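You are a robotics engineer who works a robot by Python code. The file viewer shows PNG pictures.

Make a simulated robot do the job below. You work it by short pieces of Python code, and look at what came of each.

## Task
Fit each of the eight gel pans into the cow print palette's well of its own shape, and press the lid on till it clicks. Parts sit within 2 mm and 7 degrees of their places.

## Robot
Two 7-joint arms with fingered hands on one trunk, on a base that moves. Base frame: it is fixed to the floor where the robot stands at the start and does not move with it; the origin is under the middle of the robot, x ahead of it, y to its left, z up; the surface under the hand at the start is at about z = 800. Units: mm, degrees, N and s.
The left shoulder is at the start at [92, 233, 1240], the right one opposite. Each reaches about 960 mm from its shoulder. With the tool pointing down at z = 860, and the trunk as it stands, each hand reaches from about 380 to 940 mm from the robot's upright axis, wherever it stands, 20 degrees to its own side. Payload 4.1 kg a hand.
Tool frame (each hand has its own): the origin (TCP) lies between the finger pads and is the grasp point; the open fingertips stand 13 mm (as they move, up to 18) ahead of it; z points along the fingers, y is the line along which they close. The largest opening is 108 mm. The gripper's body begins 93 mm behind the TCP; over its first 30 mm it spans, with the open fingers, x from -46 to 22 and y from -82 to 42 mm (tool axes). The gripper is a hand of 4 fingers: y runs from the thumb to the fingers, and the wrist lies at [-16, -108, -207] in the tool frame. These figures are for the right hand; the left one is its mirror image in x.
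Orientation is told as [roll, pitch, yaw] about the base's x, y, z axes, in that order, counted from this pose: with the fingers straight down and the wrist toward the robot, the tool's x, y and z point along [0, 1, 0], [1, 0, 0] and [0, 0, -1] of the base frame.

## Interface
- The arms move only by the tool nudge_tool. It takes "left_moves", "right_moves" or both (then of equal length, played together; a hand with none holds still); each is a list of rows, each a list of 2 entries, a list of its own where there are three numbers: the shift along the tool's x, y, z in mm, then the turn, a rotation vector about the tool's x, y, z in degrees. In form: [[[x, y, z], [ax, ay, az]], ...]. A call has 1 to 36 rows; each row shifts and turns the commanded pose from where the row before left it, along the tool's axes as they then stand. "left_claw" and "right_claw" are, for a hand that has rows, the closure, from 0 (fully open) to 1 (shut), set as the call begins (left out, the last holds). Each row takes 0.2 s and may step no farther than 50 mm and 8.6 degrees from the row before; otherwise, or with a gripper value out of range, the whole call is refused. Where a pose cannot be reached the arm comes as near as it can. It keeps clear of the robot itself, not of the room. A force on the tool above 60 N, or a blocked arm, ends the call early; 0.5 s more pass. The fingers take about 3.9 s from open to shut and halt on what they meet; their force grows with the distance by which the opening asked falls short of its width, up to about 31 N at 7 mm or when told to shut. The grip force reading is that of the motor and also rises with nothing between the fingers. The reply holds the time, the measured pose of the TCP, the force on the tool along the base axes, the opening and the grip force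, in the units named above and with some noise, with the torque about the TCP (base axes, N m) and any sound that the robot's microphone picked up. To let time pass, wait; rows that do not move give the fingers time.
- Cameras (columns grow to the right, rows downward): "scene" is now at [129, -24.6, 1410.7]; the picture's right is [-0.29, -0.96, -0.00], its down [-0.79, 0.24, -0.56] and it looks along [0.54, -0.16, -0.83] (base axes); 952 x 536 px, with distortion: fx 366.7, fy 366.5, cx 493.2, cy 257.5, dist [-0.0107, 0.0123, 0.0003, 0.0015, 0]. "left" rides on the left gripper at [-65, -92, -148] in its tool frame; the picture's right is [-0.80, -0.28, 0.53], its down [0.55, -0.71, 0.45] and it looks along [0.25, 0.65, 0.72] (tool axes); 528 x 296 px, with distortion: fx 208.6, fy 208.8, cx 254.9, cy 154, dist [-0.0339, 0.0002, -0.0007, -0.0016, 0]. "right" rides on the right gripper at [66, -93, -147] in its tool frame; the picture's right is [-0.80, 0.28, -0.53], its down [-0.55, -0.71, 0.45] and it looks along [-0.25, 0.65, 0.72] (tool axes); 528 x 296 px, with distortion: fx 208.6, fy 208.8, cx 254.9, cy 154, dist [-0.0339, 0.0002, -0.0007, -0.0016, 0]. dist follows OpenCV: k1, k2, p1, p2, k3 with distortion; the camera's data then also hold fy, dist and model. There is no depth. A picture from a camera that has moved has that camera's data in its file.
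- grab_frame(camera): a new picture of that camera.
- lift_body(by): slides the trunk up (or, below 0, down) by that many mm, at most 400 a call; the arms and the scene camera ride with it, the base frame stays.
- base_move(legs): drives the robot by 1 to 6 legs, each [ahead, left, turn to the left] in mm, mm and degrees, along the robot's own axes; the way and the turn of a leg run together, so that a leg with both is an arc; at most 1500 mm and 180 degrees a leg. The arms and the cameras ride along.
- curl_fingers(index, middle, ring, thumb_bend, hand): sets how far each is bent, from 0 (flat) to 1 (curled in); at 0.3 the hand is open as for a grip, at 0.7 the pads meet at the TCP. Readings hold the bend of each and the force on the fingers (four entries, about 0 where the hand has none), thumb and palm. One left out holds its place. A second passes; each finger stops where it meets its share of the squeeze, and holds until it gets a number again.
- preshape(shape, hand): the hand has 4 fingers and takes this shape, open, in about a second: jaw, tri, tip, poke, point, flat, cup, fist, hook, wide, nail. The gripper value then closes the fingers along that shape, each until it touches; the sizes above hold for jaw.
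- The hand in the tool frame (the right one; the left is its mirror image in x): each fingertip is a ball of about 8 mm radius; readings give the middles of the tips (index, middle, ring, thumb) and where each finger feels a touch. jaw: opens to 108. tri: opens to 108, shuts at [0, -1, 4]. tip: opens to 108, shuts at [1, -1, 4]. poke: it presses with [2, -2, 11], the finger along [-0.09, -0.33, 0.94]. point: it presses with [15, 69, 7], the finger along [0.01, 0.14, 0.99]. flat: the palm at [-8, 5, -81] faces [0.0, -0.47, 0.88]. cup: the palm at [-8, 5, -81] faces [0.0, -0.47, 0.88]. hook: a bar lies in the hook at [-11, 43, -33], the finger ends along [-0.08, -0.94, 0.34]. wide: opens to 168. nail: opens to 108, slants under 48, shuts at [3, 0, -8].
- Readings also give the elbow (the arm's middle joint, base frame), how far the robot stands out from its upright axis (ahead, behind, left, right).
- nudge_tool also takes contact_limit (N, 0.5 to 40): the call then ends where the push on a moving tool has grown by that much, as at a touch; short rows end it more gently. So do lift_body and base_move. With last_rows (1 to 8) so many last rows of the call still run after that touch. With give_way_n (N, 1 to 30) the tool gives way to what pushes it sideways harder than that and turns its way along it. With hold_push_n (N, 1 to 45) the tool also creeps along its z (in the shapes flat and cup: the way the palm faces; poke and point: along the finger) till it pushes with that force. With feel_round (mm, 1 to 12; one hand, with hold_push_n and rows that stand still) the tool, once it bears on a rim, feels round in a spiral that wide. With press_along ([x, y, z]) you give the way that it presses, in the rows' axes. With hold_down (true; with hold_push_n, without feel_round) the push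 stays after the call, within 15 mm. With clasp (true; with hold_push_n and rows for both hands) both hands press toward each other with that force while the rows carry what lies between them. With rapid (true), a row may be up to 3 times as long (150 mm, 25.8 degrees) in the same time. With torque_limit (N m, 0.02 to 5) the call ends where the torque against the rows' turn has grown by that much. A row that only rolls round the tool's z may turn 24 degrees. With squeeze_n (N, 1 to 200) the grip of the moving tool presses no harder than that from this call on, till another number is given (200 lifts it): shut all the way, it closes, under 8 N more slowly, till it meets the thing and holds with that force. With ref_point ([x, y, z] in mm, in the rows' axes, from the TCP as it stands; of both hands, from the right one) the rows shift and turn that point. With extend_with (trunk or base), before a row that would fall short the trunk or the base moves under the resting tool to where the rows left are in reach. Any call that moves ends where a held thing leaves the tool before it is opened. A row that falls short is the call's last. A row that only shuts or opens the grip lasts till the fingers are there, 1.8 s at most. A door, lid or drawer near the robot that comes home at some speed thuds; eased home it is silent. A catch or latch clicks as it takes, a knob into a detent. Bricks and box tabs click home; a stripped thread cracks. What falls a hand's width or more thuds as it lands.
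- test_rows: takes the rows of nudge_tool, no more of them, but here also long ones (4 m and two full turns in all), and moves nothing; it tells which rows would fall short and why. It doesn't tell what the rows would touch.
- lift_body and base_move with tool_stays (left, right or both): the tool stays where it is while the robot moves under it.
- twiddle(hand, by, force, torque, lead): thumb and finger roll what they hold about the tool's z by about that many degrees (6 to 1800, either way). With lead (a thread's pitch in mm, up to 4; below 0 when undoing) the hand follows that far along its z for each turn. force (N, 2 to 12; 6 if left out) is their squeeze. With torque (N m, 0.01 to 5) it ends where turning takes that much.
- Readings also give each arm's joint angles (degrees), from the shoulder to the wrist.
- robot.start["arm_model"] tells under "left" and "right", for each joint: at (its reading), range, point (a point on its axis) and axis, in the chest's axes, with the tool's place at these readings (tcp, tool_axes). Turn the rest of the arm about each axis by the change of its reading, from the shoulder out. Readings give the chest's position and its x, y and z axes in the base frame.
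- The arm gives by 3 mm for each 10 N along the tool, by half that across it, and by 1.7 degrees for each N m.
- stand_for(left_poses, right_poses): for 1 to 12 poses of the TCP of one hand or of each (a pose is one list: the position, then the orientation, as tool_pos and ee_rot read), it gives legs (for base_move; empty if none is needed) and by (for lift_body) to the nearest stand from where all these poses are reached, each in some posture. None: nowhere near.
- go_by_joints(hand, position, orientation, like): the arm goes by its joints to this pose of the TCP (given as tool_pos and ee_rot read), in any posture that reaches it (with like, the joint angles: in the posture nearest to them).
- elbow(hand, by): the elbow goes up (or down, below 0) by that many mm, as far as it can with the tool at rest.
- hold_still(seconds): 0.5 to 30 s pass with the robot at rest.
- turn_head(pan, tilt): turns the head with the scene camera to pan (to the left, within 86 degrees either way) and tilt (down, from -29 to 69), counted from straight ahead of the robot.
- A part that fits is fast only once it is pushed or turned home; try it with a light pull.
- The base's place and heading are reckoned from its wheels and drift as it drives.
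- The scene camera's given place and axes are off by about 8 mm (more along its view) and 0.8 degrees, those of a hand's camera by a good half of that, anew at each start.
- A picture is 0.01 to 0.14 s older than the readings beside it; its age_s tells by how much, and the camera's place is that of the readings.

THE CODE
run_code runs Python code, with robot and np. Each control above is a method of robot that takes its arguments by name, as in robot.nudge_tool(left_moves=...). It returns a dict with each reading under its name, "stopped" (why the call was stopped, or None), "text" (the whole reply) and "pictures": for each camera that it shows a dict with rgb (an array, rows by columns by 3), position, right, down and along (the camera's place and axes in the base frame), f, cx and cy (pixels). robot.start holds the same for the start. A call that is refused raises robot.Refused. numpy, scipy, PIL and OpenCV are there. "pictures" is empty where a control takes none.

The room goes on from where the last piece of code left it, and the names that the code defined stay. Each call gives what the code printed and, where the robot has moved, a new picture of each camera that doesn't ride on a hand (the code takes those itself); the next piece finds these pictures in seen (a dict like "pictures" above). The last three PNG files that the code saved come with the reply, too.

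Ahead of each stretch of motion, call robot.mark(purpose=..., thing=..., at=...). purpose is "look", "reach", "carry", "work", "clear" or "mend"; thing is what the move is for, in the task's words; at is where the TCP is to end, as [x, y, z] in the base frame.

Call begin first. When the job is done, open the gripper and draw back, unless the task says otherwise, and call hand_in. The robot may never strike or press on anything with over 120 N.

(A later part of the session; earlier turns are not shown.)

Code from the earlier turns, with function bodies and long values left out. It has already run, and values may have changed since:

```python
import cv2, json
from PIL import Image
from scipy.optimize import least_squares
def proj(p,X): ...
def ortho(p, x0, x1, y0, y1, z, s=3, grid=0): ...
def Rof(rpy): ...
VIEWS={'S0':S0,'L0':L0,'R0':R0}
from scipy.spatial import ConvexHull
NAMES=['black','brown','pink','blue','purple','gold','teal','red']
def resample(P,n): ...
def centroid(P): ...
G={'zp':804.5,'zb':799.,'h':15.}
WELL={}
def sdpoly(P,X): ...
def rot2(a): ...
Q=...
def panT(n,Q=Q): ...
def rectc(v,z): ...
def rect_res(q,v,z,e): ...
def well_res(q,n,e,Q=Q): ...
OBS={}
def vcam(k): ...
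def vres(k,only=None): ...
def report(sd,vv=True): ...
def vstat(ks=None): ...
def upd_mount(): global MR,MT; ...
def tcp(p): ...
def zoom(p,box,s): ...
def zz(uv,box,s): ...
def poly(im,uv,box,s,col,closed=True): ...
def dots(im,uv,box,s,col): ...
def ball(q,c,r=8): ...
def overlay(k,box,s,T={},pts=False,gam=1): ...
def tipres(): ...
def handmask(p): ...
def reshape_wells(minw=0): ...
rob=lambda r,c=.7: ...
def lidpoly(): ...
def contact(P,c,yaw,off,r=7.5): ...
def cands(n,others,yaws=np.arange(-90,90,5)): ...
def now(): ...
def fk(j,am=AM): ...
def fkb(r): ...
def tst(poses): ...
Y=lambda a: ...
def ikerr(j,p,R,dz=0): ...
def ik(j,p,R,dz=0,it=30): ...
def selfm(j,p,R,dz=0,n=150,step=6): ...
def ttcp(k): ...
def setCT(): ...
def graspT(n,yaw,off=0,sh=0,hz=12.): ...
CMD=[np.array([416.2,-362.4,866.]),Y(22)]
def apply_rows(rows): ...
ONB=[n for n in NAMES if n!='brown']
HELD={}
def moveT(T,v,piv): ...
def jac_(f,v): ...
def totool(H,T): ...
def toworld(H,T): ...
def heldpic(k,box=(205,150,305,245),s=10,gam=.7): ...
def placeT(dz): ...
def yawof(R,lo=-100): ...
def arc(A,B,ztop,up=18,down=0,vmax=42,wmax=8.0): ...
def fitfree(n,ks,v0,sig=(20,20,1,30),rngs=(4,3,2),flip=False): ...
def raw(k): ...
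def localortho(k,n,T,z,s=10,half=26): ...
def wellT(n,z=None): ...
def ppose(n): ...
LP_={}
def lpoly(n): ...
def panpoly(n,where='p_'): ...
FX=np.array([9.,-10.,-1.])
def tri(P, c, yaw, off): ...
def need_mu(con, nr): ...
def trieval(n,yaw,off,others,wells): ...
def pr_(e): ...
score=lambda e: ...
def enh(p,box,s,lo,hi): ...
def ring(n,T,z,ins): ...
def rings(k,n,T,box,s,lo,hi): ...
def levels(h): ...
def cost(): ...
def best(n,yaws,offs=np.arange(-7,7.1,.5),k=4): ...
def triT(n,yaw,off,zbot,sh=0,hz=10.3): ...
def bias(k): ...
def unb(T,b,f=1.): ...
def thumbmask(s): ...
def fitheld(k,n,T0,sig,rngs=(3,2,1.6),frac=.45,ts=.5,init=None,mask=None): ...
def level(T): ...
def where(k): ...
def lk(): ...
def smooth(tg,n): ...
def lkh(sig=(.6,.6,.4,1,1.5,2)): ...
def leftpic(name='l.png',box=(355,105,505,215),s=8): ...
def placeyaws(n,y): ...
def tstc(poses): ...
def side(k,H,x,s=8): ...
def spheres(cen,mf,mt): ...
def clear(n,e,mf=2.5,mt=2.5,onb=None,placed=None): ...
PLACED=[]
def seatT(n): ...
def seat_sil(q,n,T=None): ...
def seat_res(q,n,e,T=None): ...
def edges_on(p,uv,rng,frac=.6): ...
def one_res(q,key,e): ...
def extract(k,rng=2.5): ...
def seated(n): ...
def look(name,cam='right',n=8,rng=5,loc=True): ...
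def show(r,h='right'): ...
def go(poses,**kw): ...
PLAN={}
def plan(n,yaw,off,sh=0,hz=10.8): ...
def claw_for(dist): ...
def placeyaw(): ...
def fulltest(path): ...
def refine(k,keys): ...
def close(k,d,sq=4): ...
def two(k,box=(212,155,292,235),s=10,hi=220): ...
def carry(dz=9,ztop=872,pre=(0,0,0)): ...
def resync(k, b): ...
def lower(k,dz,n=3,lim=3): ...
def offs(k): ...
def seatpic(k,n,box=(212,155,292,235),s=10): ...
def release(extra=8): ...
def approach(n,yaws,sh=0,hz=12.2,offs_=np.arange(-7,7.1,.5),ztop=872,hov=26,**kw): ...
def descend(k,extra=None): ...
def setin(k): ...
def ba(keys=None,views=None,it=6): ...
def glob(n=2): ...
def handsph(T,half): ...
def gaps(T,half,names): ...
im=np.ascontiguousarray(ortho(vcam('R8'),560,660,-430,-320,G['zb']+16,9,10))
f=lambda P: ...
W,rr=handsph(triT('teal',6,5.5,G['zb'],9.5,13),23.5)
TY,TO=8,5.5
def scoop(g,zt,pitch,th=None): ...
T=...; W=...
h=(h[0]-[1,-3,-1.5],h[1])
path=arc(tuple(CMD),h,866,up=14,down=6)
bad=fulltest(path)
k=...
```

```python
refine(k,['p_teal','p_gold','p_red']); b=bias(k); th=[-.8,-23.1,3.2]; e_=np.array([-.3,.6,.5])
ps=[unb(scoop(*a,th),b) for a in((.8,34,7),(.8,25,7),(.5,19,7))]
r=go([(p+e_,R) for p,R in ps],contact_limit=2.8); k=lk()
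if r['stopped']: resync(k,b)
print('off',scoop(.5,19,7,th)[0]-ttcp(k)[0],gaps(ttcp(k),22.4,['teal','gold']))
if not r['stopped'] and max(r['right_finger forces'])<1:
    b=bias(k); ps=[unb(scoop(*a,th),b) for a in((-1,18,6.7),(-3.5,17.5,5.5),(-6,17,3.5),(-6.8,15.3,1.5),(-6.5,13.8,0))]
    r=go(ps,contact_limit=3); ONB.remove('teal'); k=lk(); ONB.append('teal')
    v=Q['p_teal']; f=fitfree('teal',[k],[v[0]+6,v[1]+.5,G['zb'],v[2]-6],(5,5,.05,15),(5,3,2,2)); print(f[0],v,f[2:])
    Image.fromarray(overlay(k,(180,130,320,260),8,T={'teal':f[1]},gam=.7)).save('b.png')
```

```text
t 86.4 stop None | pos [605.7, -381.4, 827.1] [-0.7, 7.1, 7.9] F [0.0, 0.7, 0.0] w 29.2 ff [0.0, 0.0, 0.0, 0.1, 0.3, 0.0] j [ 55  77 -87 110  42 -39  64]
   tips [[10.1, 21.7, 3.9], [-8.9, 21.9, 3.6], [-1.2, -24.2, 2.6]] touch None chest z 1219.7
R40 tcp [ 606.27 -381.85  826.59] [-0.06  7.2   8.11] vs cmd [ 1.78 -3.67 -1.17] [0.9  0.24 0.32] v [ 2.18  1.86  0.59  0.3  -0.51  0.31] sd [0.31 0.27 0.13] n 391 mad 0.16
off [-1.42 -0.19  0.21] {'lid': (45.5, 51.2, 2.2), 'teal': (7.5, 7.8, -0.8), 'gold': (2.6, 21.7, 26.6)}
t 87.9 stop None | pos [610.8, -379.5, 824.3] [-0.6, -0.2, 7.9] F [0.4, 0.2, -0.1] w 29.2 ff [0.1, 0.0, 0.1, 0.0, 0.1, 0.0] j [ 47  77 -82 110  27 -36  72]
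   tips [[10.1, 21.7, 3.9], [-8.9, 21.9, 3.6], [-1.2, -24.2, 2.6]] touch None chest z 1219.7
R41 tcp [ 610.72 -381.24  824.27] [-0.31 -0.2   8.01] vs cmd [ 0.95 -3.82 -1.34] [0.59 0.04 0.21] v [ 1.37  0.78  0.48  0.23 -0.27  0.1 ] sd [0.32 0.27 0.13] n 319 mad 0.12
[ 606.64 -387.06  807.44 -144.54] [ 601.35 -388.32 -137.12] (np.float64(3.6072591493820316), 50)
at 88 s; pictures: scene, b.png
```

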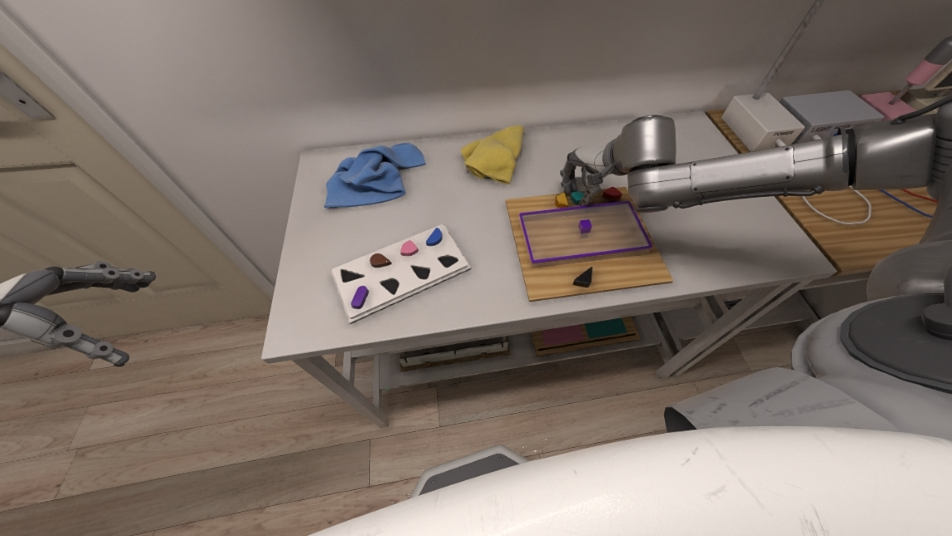

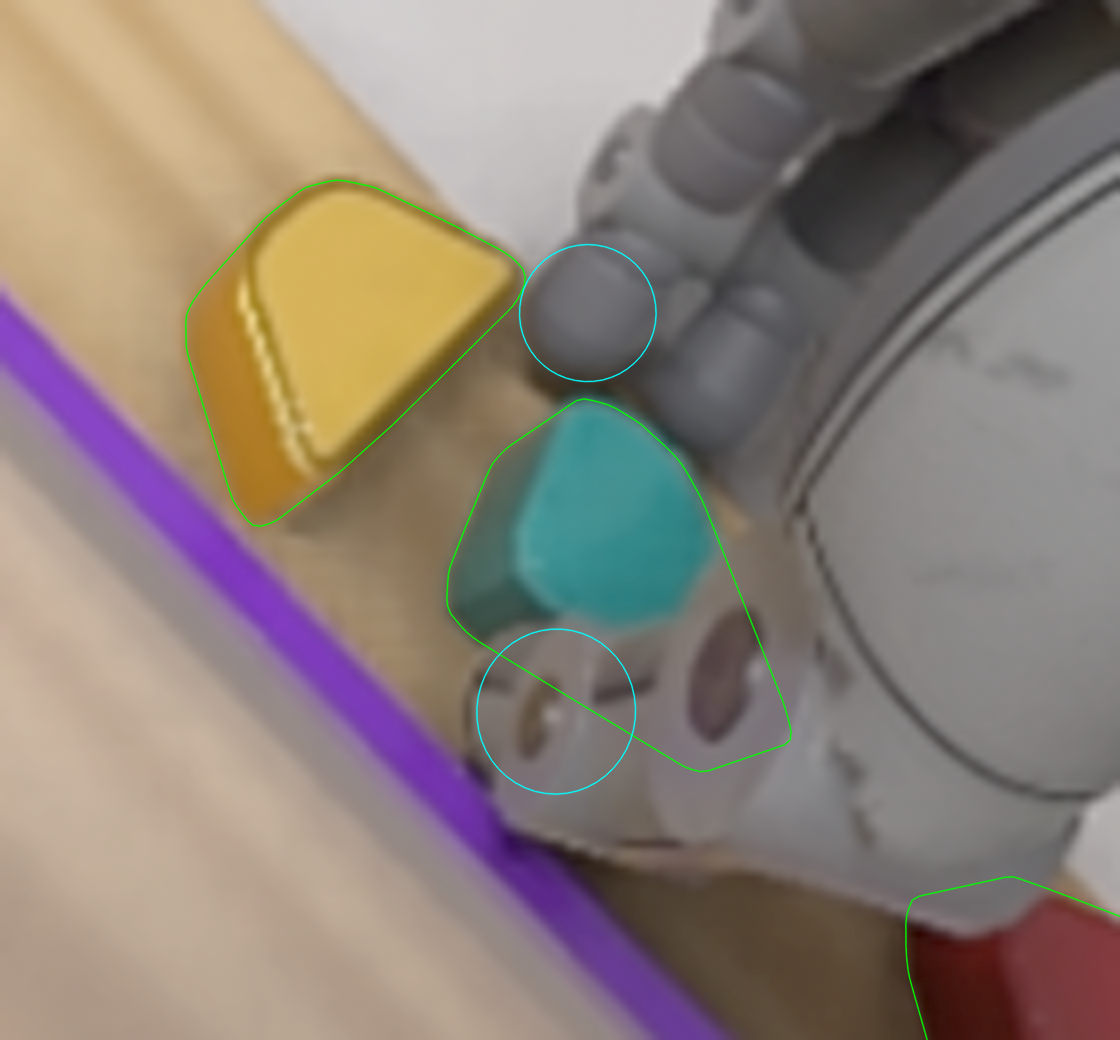

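```python
for v in VIEWS:
    VIEWS[v]['pans']=[n for n in VIEWS[v].get('pans',[]) if n!='teal']; OBS.get(v,{}).pop('p_teal',None)
Q['p_teal']=f[0][[0,1,3]].copy(); es=best('teal',[6,8],np.arange(4,7.1,.5),3); T=plan('teal',8,5.5,0,12.4); d=T[1].T@(T[0]-ttcp(k)[0]); print(d)
def close2(k,d,sq=4):
    n=PLAN['n']; r=go([(CMD[0]+CMD[1]@(np.array(d)*u),CMD[1]) for u in(.25,.55,.85,1,1)],right_claw=1,squeeze_n=sq); ONB.remove(n); HELD.update(n=n,T=totool((ttcp(k)[0]+CMD[1]@d,ttcp(k)[1]),panT(n))); k=lk()
    T=fitheld(k,n,totool(ttcp(k),panT(n)),[2,2,.25,.5,.5,6],rngs=(4,3,2,1.6),ts=1.); HELD.update(T=T,T0=T); print('pan in hand',T[0]); return k
k=close2(k,[d[0],d[1]*.75,0]); Image.fromarray(two(k,hi=200)).save('b.png')
```

```text
yaw    8 off  5.5 mu  2.7 worst 10.1 ang [-25.  27.  -1.] dy  0.9 w 24.2 lid 11.2 pan  7.5 gold well 22.5 pink
  yaw    6 off  6.0 mu  2.7 worst 10.9 ang [-25.  26.  -0.] dy  0.4 w 24.0 lid 10.9 pan  8.2 gold well 22.8 pink
  yaw    6 off  5.5 mu  3.6 worst 10.4 ang [-24.  27.  -0.] dy  0.9 w 24.2 lid 10.9 pan  8.2 gold well 22.8 pink
teal grasp [ 606.53 -381.39  823.64] mu 3 10 [-25.  27.  -1.] dy 0.9 centres apart 37.2
[ 0.43 -4.17  0.64]
t 89.5 stop None | pos [608.5, -380.8, 824.1] [-0.5, -0.2, 7.9] F [1.0, -0.1, 1.6] w 18.7 ff [2.0, 2.3, 0.0, 0.0, 3.8, 0.0] j [ 47  78 -81 111  27 -36  72]
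   tips [[10.1, 17.1, 4.9], [-10.2, 17.3, 4.9], [-0.8, -20.2, 2.8]] touch [[7.6, 12.1, 5.0], [-6.5, 11.5, 4.2], None, [-0.7, -13.6, 3.6]] chest z 1219.7
R42 tcp [ 607.83 -381.54  824.15] [-0.12 -0.2   8.08] vs cmd [ 1.21 -4.12 -1.45] [0.77 0.04 0.28] v [ 0.9   0.25  1.59  0.21 -0.29  0.07] sd [0.33 0.27 0.14] n 311 mad 0.1
R42 teal in hand: change [-0.14 -0.63  0.04  0.02 -0.07  2.35] sd [0.15 0.22 0.24 0.49 0.49 1.31] pts 55 mad 0.1 touch [0.67 0.79 0.23]
pan in hand [-5.33 -2.86 16.75]
at 90 s; pictures: scene, b.png
```

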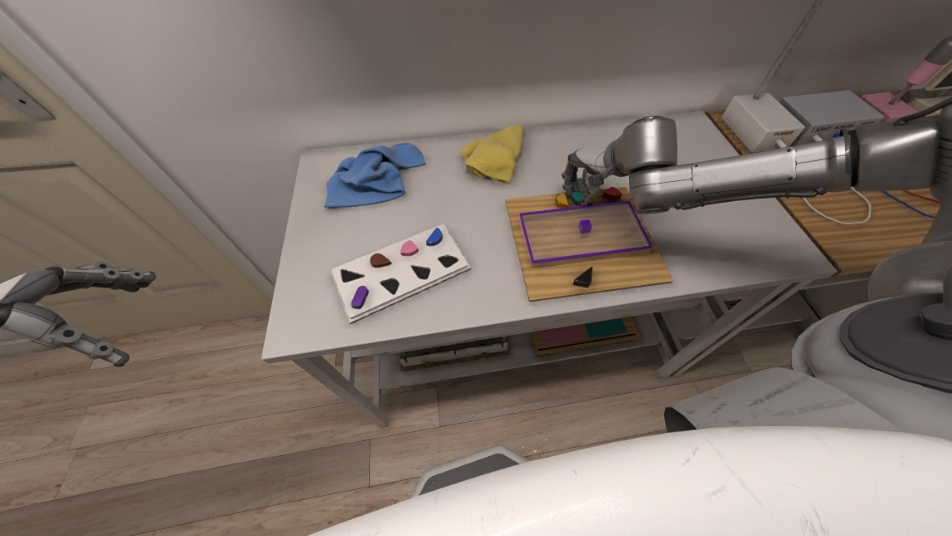

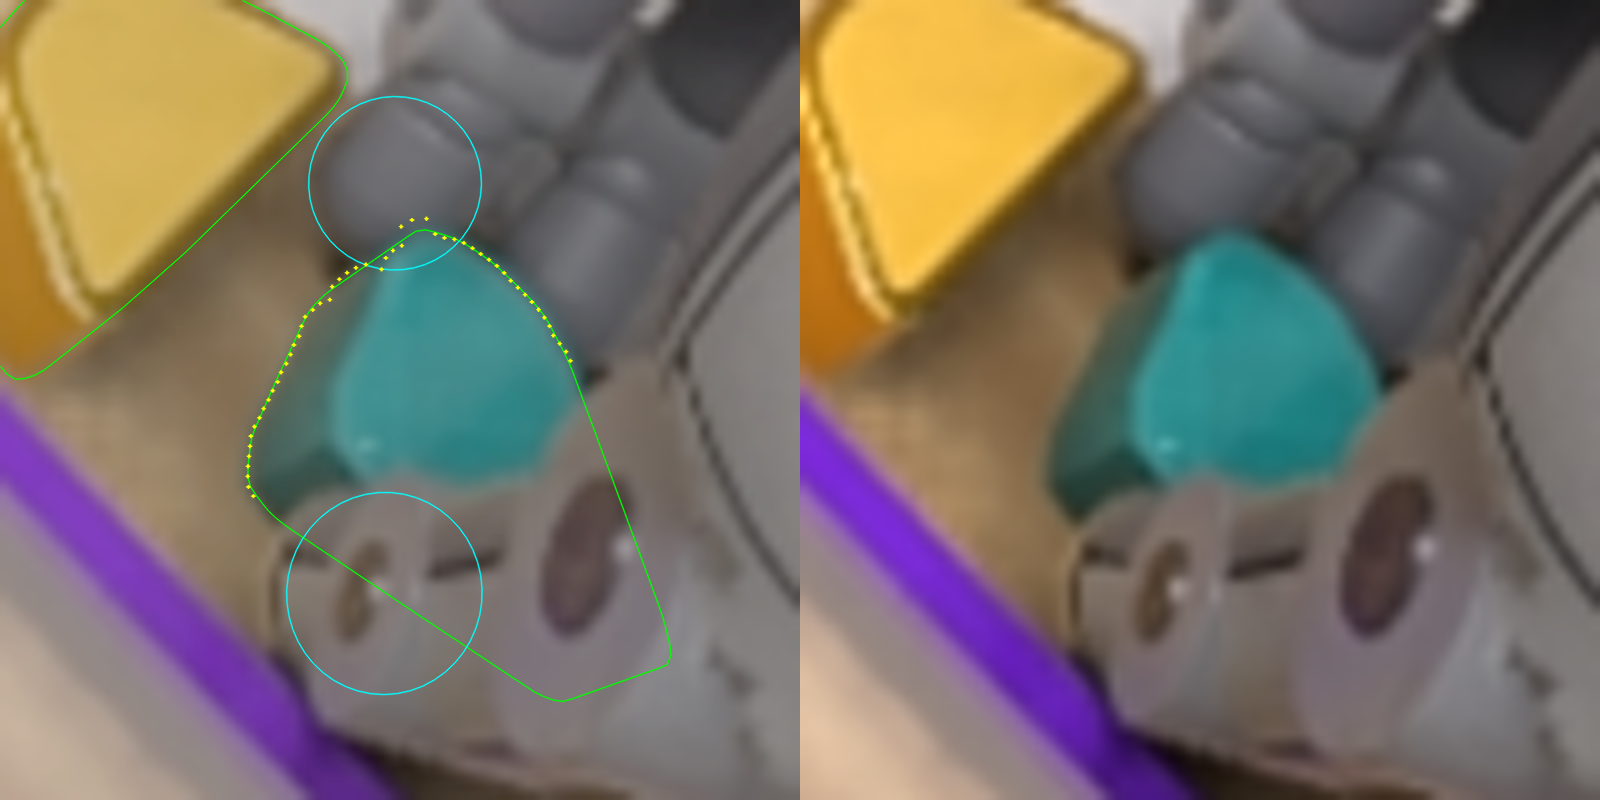

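```python
k=carry(ztop=866,pre=(-3,0,1))
```

```text
to [517.44 -22.36 840.55] [ -0.06  -0.22 154.7 ]
23
None
t 94.6 stop None | pos [518.1, -25.2, 840.1] [-0.2, -0.4, 154.6] F [0.3, 0.6, -0.4] w 19.7 ff [2.0, 1.9, 0.0, 0.0, 4.1, 0.0] j [ 78  33 -88  92 123 -70 -93]
   tips [[8.6, 17.1, 3.8], [-10.2, 17.3, 4.9], [-0.8, -20.2, 2.8]] touch [[6.7, 11.6, 3.7], [-7.7, 11.2, 4.0], None, [-0.8, -12.7, 2.8]] chest z 1220.1
R43 tcp [521.89 -22.41 839.95] [  0.15  -0.2  154.66] vs cmd [ 4.45 -0.05 -0.61] [ 0.21  0.01 -0.04] v [ 1.75  3.02 -0.79  0.06 -0.39  0.17] sd [0.23 0.35 0.18] n 437 mad 0.21
R43 teal in hand: change [ 0.28 -0.27  0.27 -0.3   0.96  0.81] sd [0.2  0.26 0.33 0.93 1.12 1.11] pts 56 mad 0.16 touch [ 0.    1.52 -0.99]
R43 pan from its well: dx,dy [ 1.45 -0.71] above rim 9.01 tilt [-0.94  0.75] yaw -0.84
at 95 s; pictures: scene, b.png, r.png
```

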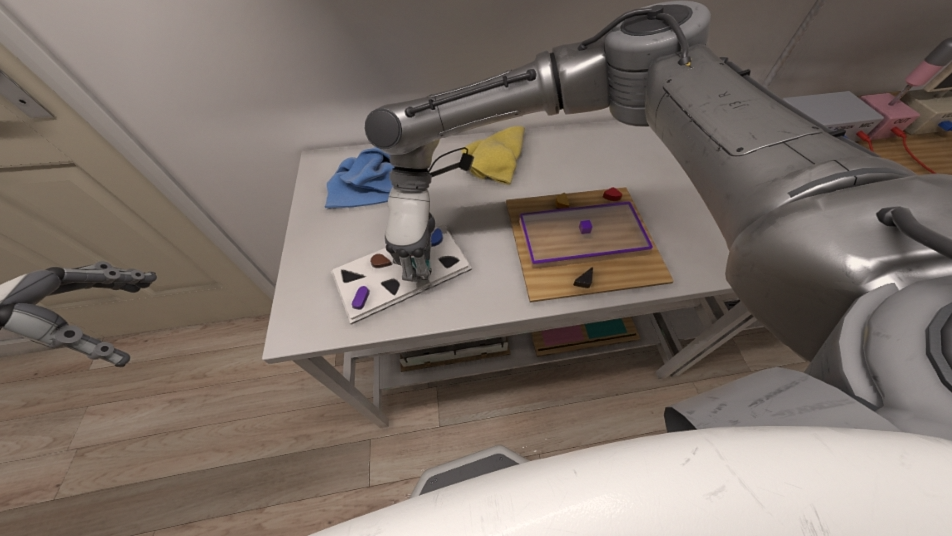

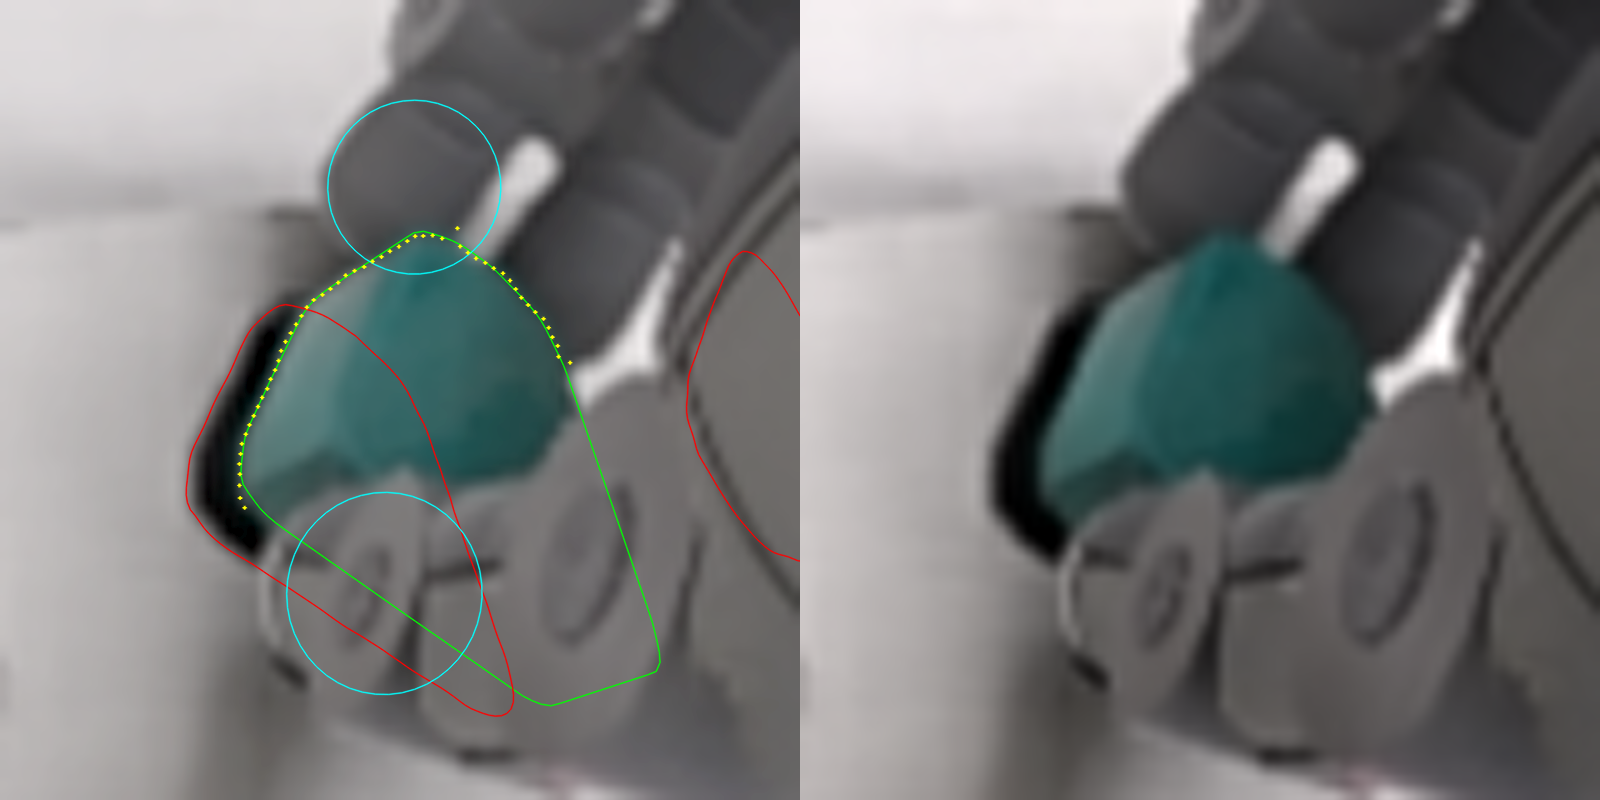

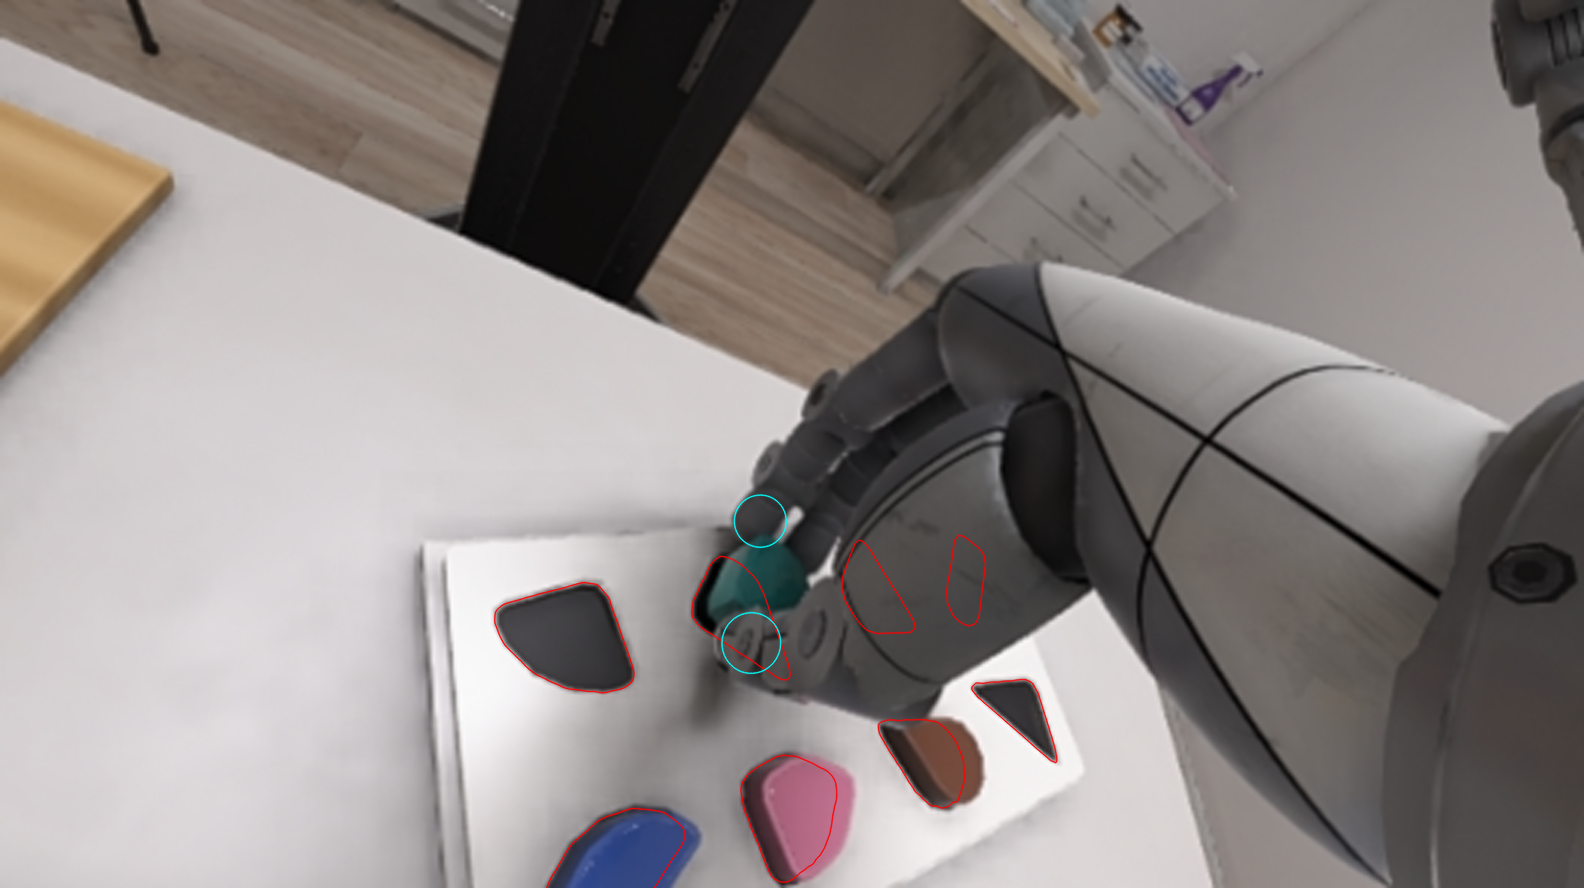

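```python
def setin(k):
    k=lower(k,.2,4)
    if np.linalg.norm(offs(k))>2.5: return k
    k=lower(k,-min(2.4,HELD['T'][0][2]-14.3),2,2.5)
    if np.linalg.norm(offs(k))<1.0: k=release()
    return k
k=setin(k)
```

```text
t 95.9 stop None | pos [516.2, -24.2, 832.5] [-1.4, -0.2, 155.4] F [-0.3, -0.1, 0.5] w 19.2 ff [2.0, 2.1, 0.1, 0.1, 4.1, 0.0] j [ 78  33 -88  92 122 -69 -94]
   tips [[8.6, 17.1, 3.8], [-10.2, 17.3, 4.9], [-0.8, -20.2, 2.8]] touch [[7.3, 10.9, 4.3], [-6.6, 10.8, 5.3], None, [-0.5, -12.8, 3.3]] chest z 1220.0
R44 tcp [520.43 -21.24 831.09] [ -1.01   0.13 155.44] vs cmd [ 4.62  0.76 -0.54] [ 0.22  0.05 -0.09] v [ 2.92  3.66 -0.5   0.05 -0.4   0.13] sd [0.22 0.32 0.18] n 448 mad 0.2
R44 pan from its well: dx,dy [0.18 0.79] above rim 0.27 tilt [-0.03 -0.03] yaw -0.06
t 96.8 stop None | pos [514.6, -26.2, 828.6] [-1.4, -0.2, 155.4] F [-0.4, 0.9, 0.3] w 19.2 ff [2.2, 2.5, 0.0, 0.0, 3.7, 0.1] j [ 77  33 -88  92 121 -69 -94]
   tips [[8.6, 17.1, 3.8], [-10.2, 17.3, 4.9], [-0.8, -20.2, 2.8]] touch [[7.1, 11.4, 3.9], [-7.2, 11.0, 5.0], None, [-0.8, -13.1, 3.3]] chest z 1220.1
R45 tcp [519.94 -22.57 828.79] [ -0.98   0.02 155.47] vs cmd [ 4.3   0.23 -0.18] [ 0.26 -0.02 -0.13] v [ 3.01  3.89 -2.62  0.04 -0.36  0.09] sd [0.21 0.32 0.18] n 450 mad 0.21
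R45 pan from its well: dx,dy [-0.34 -0.53] above rim -2.04 tilt [-0.    0.07] yaw -0.03
t 98.2 stop None | pos [515.0, -26.7, 828.2] [-1.4, -0.1, 155.4] F [-0.25, 0.76, 0.4] w 27.5 ff [0.0, 0.0, 0.0, 0.1, 0.0, 0.0] j [ 77  33 -88  92 121 -69 -94]
   tips [[8.5, 22.4, 5.0], [-10.0, 22.6, 5.4], [-1.5, -23.3, 2.7]] touch None chest z 1220.0
R46 tcp [520.33 -23.06 828.31] [ -0.99   0.03 155.45] vs cmd [ 4.68 -0.26 -0.65] [ 0.25 -0.01 -0.15] v [ 2.9   3.91 -2.48  0.05 -0.34  0.1 ] sd [0.21 0.31 0.18] n 454 mad 0.21
at 98 s; pictures: scene, b.png, a.png, l.png
```

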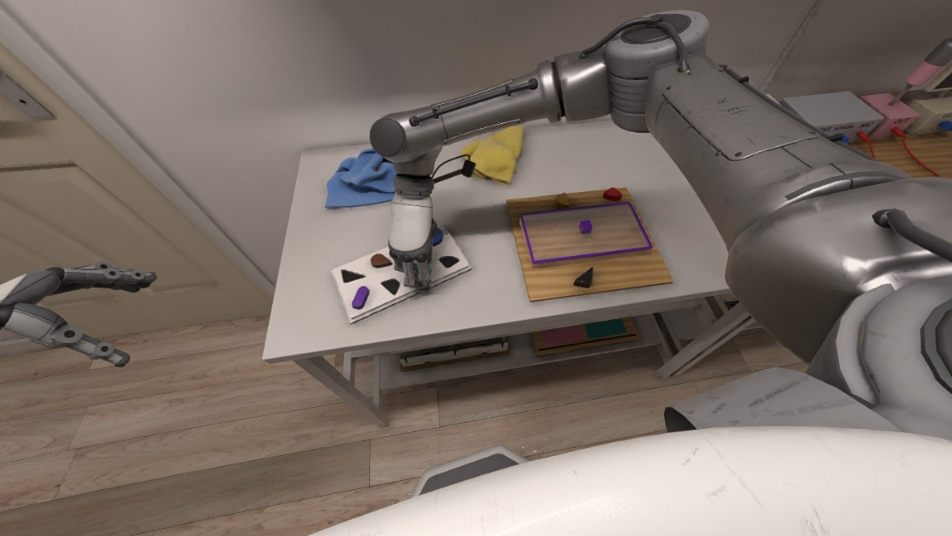

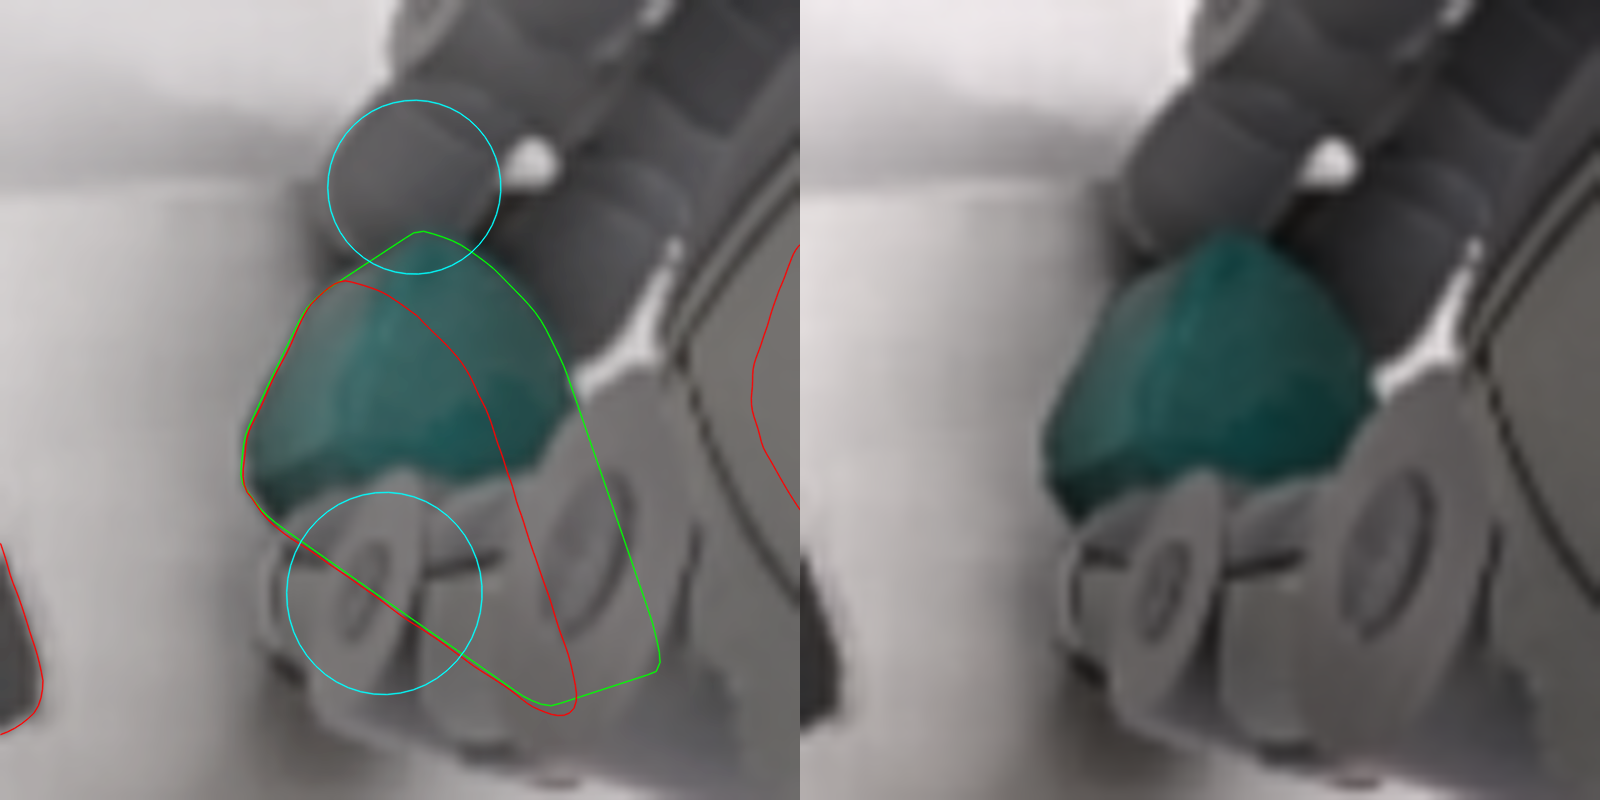

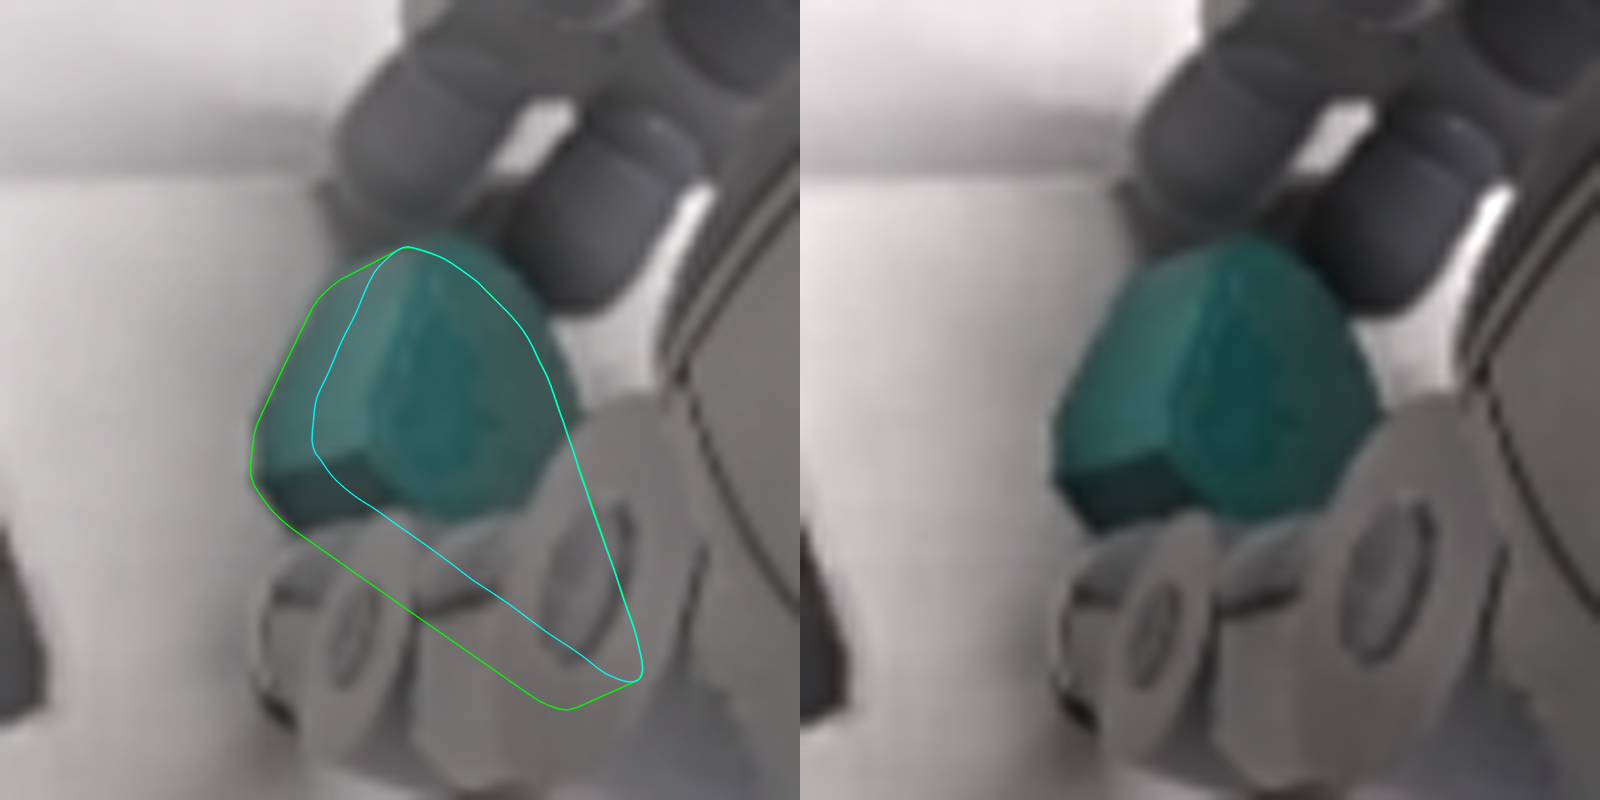

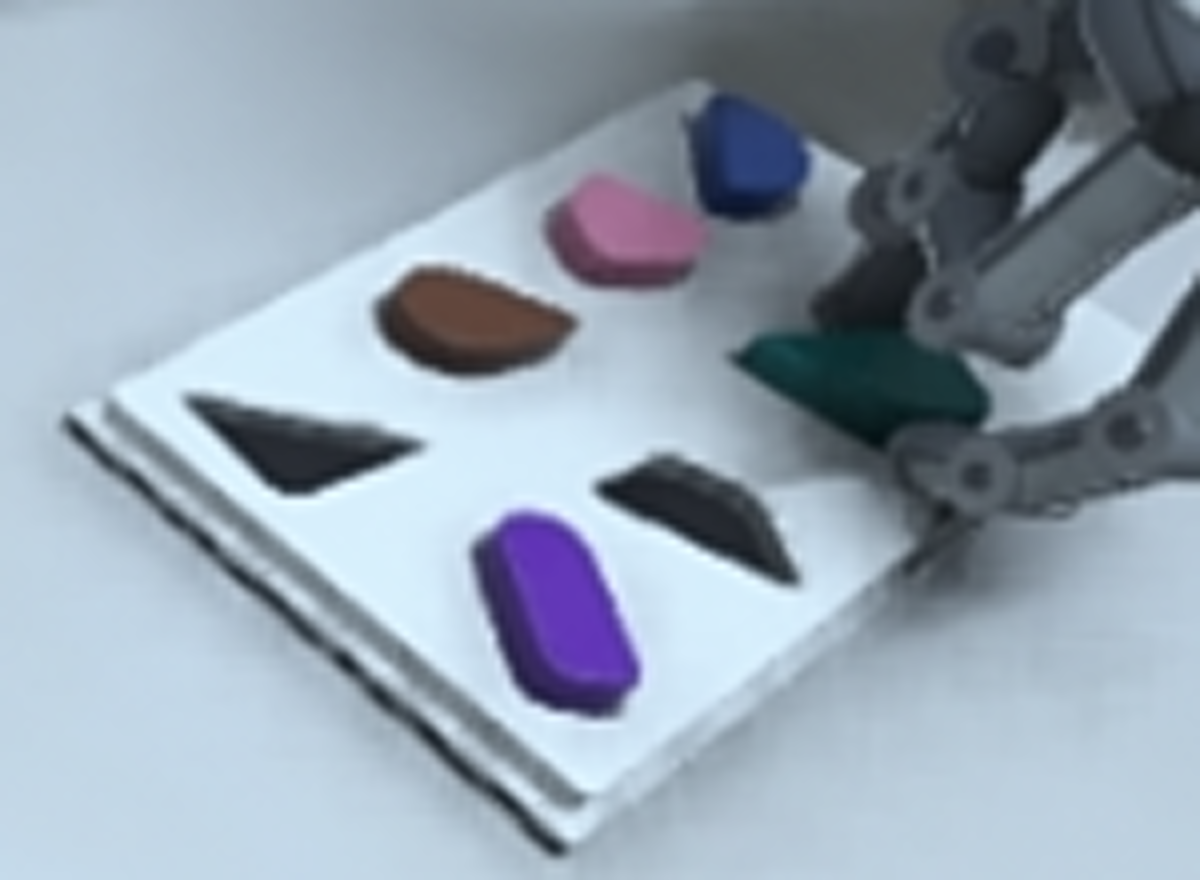

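```python
PLACED.remove('teal')
L5=look('L5','left',16,loc=False); L5['occ'][100:146,455:]=1; L5['occ'][100:152,467:]=1; L5['occ'][157:180,465:]=1; L5['wells']=['black','gold']; Q['v_L5']=Q['v_L3'].copy(); extract('L5'); ba(['v_L5'],['L5'])
def tilt_sil(q,n,T):
    zs=np.linspace(0,G['h']-1.5,17); X=np.vstack([ring(n,T,z,max(0,1.5-z)) for z in zs]+[ring(n,T,G['h'],1.5)]); X=np.vstack([X[X[:,2]>G['zp']],np.c_[WELL[n],np.full(len(WELL[n]),G['zp'])]])
    uv=proj(q,X); uv=uv[ConvexHull(uv).vertices]; return resample(uv,int(np.linalg.norm(uv-np.roll(uv,1,0),axis=1).sum()))
def fit6(n,ks,v0,sig=(1,1,5,15,15,4),pts=()):
    T0=seatT(n); piv=T0[0]+[0,0,3]; v=np.array(v0,float)
    for g in(3,2,2):
        E=[(vcam(k),edges_on(dict(VIEWS[k],f32=VIEWS[k]['f32']+40),tilt_sil(vcam(k),n,moveT(T0,v,piv)),g)) for k in ks]
        def fn(v):
            T=moveT(T0,v,piv); r=[rob(sdpoly(tilt_sil(q,n,T),e[:,:2])/.6) for q,e in E if e is not None]
            for kk,uv in pts: r.append(sdpoly(proj(vcam(kk),ring(n,T,G['h']-1.5,0)),np.array(uv))/.5)
            return np.r_[np.concatenate(r),v/sig]
        v=least_squares(fn,v,jac=lambda v:np.stack([(fn(v+.1*e)-fn(v-.1*e))/.2 for e in np.eye(6)],1),max_nfev=8).x
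    return v,moveT(T0,v,piv)
uv=np.array([(368,440),(372,400),(388,340),(404,290),(380,478)])/10-.5+[212,155]
v,Tt=fit6('teal',['R46','L5'],[0,0,3,-7,4,0],pts=[('R46',uv)]); print(v)
B=ring('teal',Tt,0,1.5); print('foot over rim: max',(B[:,2]-G['zp']).max(),B[B[:,2].argmax()],'min',(B[:,2]-G['zp']).min(),B[B[:,2].argmin()])
H=ttcp('R46'); U=ring('teal',Tt,G['h'],1.5); print('top',U[U[:,2].argmax()],'tool',H[1].T@(U[U[:,2].argmax()]-H[0]))
ims=[]
for kk,box,s in(('R46',(222,165,292,235),11),('L5',(440,135,485,180),17)):
    im=zoom(VIEWS[kk],box,s); im=((im/255.)**.6*255).astype(np.uint8); poly(im,tilt_sil(vcam(kk),'teal',Tt),box,s,(0,255,0)); poly(im,proj(vcam(kk),ring('teal',Tt,G['h']-1.5,0)),box,s,(0,255,255)); ims.append(im[:760,:760])
Image.fromarray(np.hstack(ims)).save('a.png')
```

```text
[ -0.66  -1.02   3.35 -10.03   4.78   3.91]
foot over rim: max -0.1633001677307675 [522.77 -34.77 813.64] min -7.017899847672311 [541.34  -4.79 806.78]
top [524.11 -31.7  830.73] tool [ 6.24 -7.03 -2.52]
at 98 s; pictures: a.png
```

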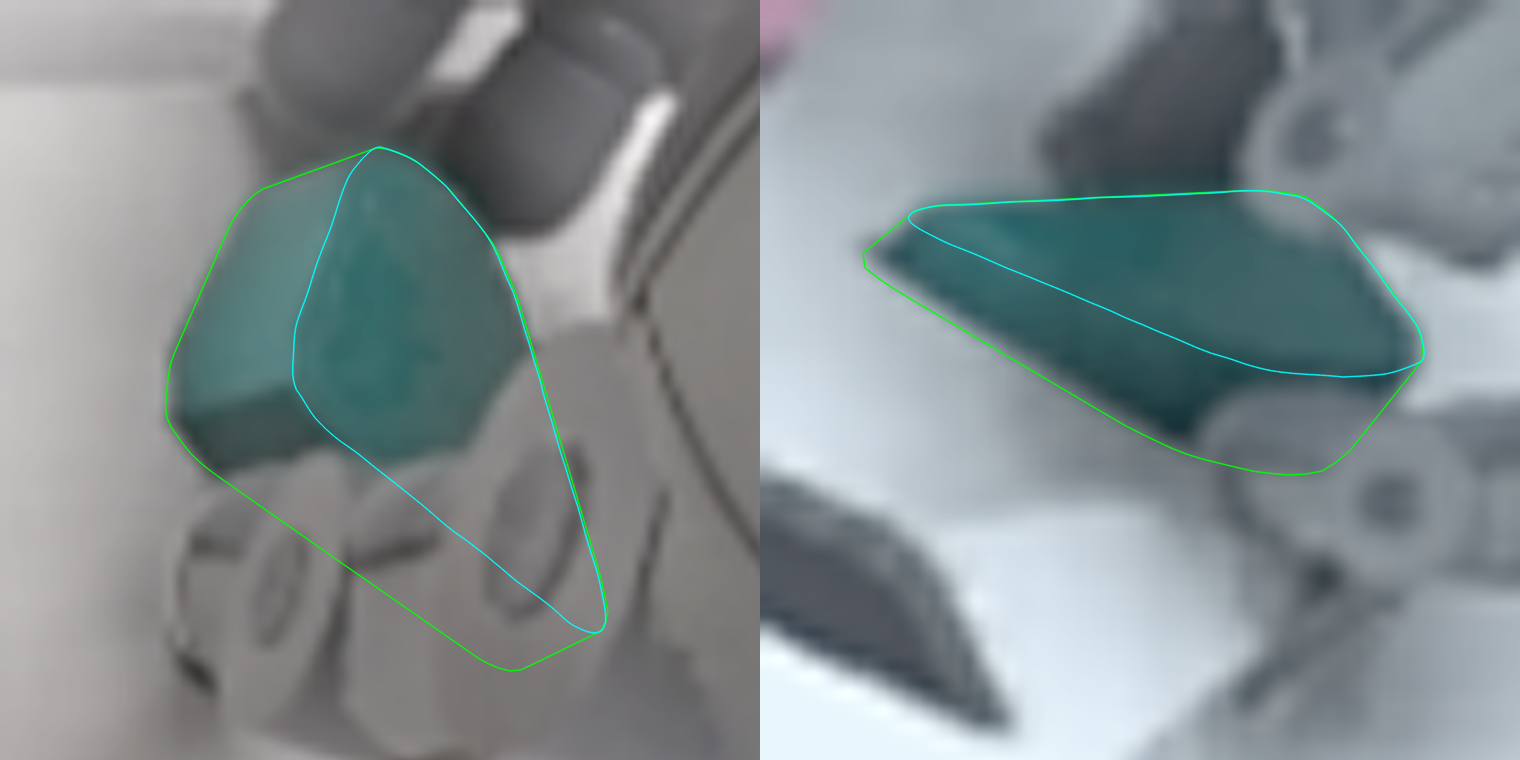

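```python
robot.mark(purpose='mend',thing='teal gel pan',at=[521,-21,828.5])
r=go([tuple(CMD)]*3,right_claw=1,squeeze_n=3)
r=go([(CMD[0]+np.array([.7,2.,.6])*u,CMD[1]) for u in(.5,1)],contact_limit=3)
k=lk(); Image.fromarray(seatpic(k,'teal')).save('a.png'); leftpic();
```

```text
t 99.4 stop None | pos [515.0, -26.6, 828.1] [-1.4, -0.1, 155.4] F [0.1, 0.03, 0.19] w 19.8 ff [2.0, 1.4, 0.1, 0.0, 3.2, 0.1] j [ 77  33 -88  92 121 -69 -94]
   tips [[9.5, 17.2, 4.5], [-10.4, 19.5, 3.8], [-0.1, -19.4, 2.9]] touch [[4.8, 13.6, 5.8], [-7.7, 13.2, 4.1], None, [-1.3, -11.8, 3.1]] chest z 1220.0
t 100.3 stop None | pos [517.5, -23.8, 829.5] [-1.3, -0.2, 155.4] F [0.0, -1.3, 0.1] w 19.8 ff [2.5, 1.3, 0.1, 0.0, 3.3, 0.1] j [ 77  33 -88  92 121 -69 -94]
   tips [[10.1, 17.6, 6.3], [-10.4, 19.5, 3.8], [-0.1, -19.4, 2.9]] touch [[4.8, 12.9, 4.6], [-8.4, 12.5, 3.3], None, [-0.7, -11.3, 2.2]] chest z 1220.1
R47 tcp [521.14 -21.26 829.92] [ -1.     0.05 155.42] vs cmd [ 4.79 -0.46  0.35] [ 0.24  0.01 -0.18] v [ 2.86  3.85 -0.68  0.09 -0.36  0.07] sd [0.21 0.32 0.17] n 455 mad 0.22
at 100 s; pictures: scene, a.png, l.png
```

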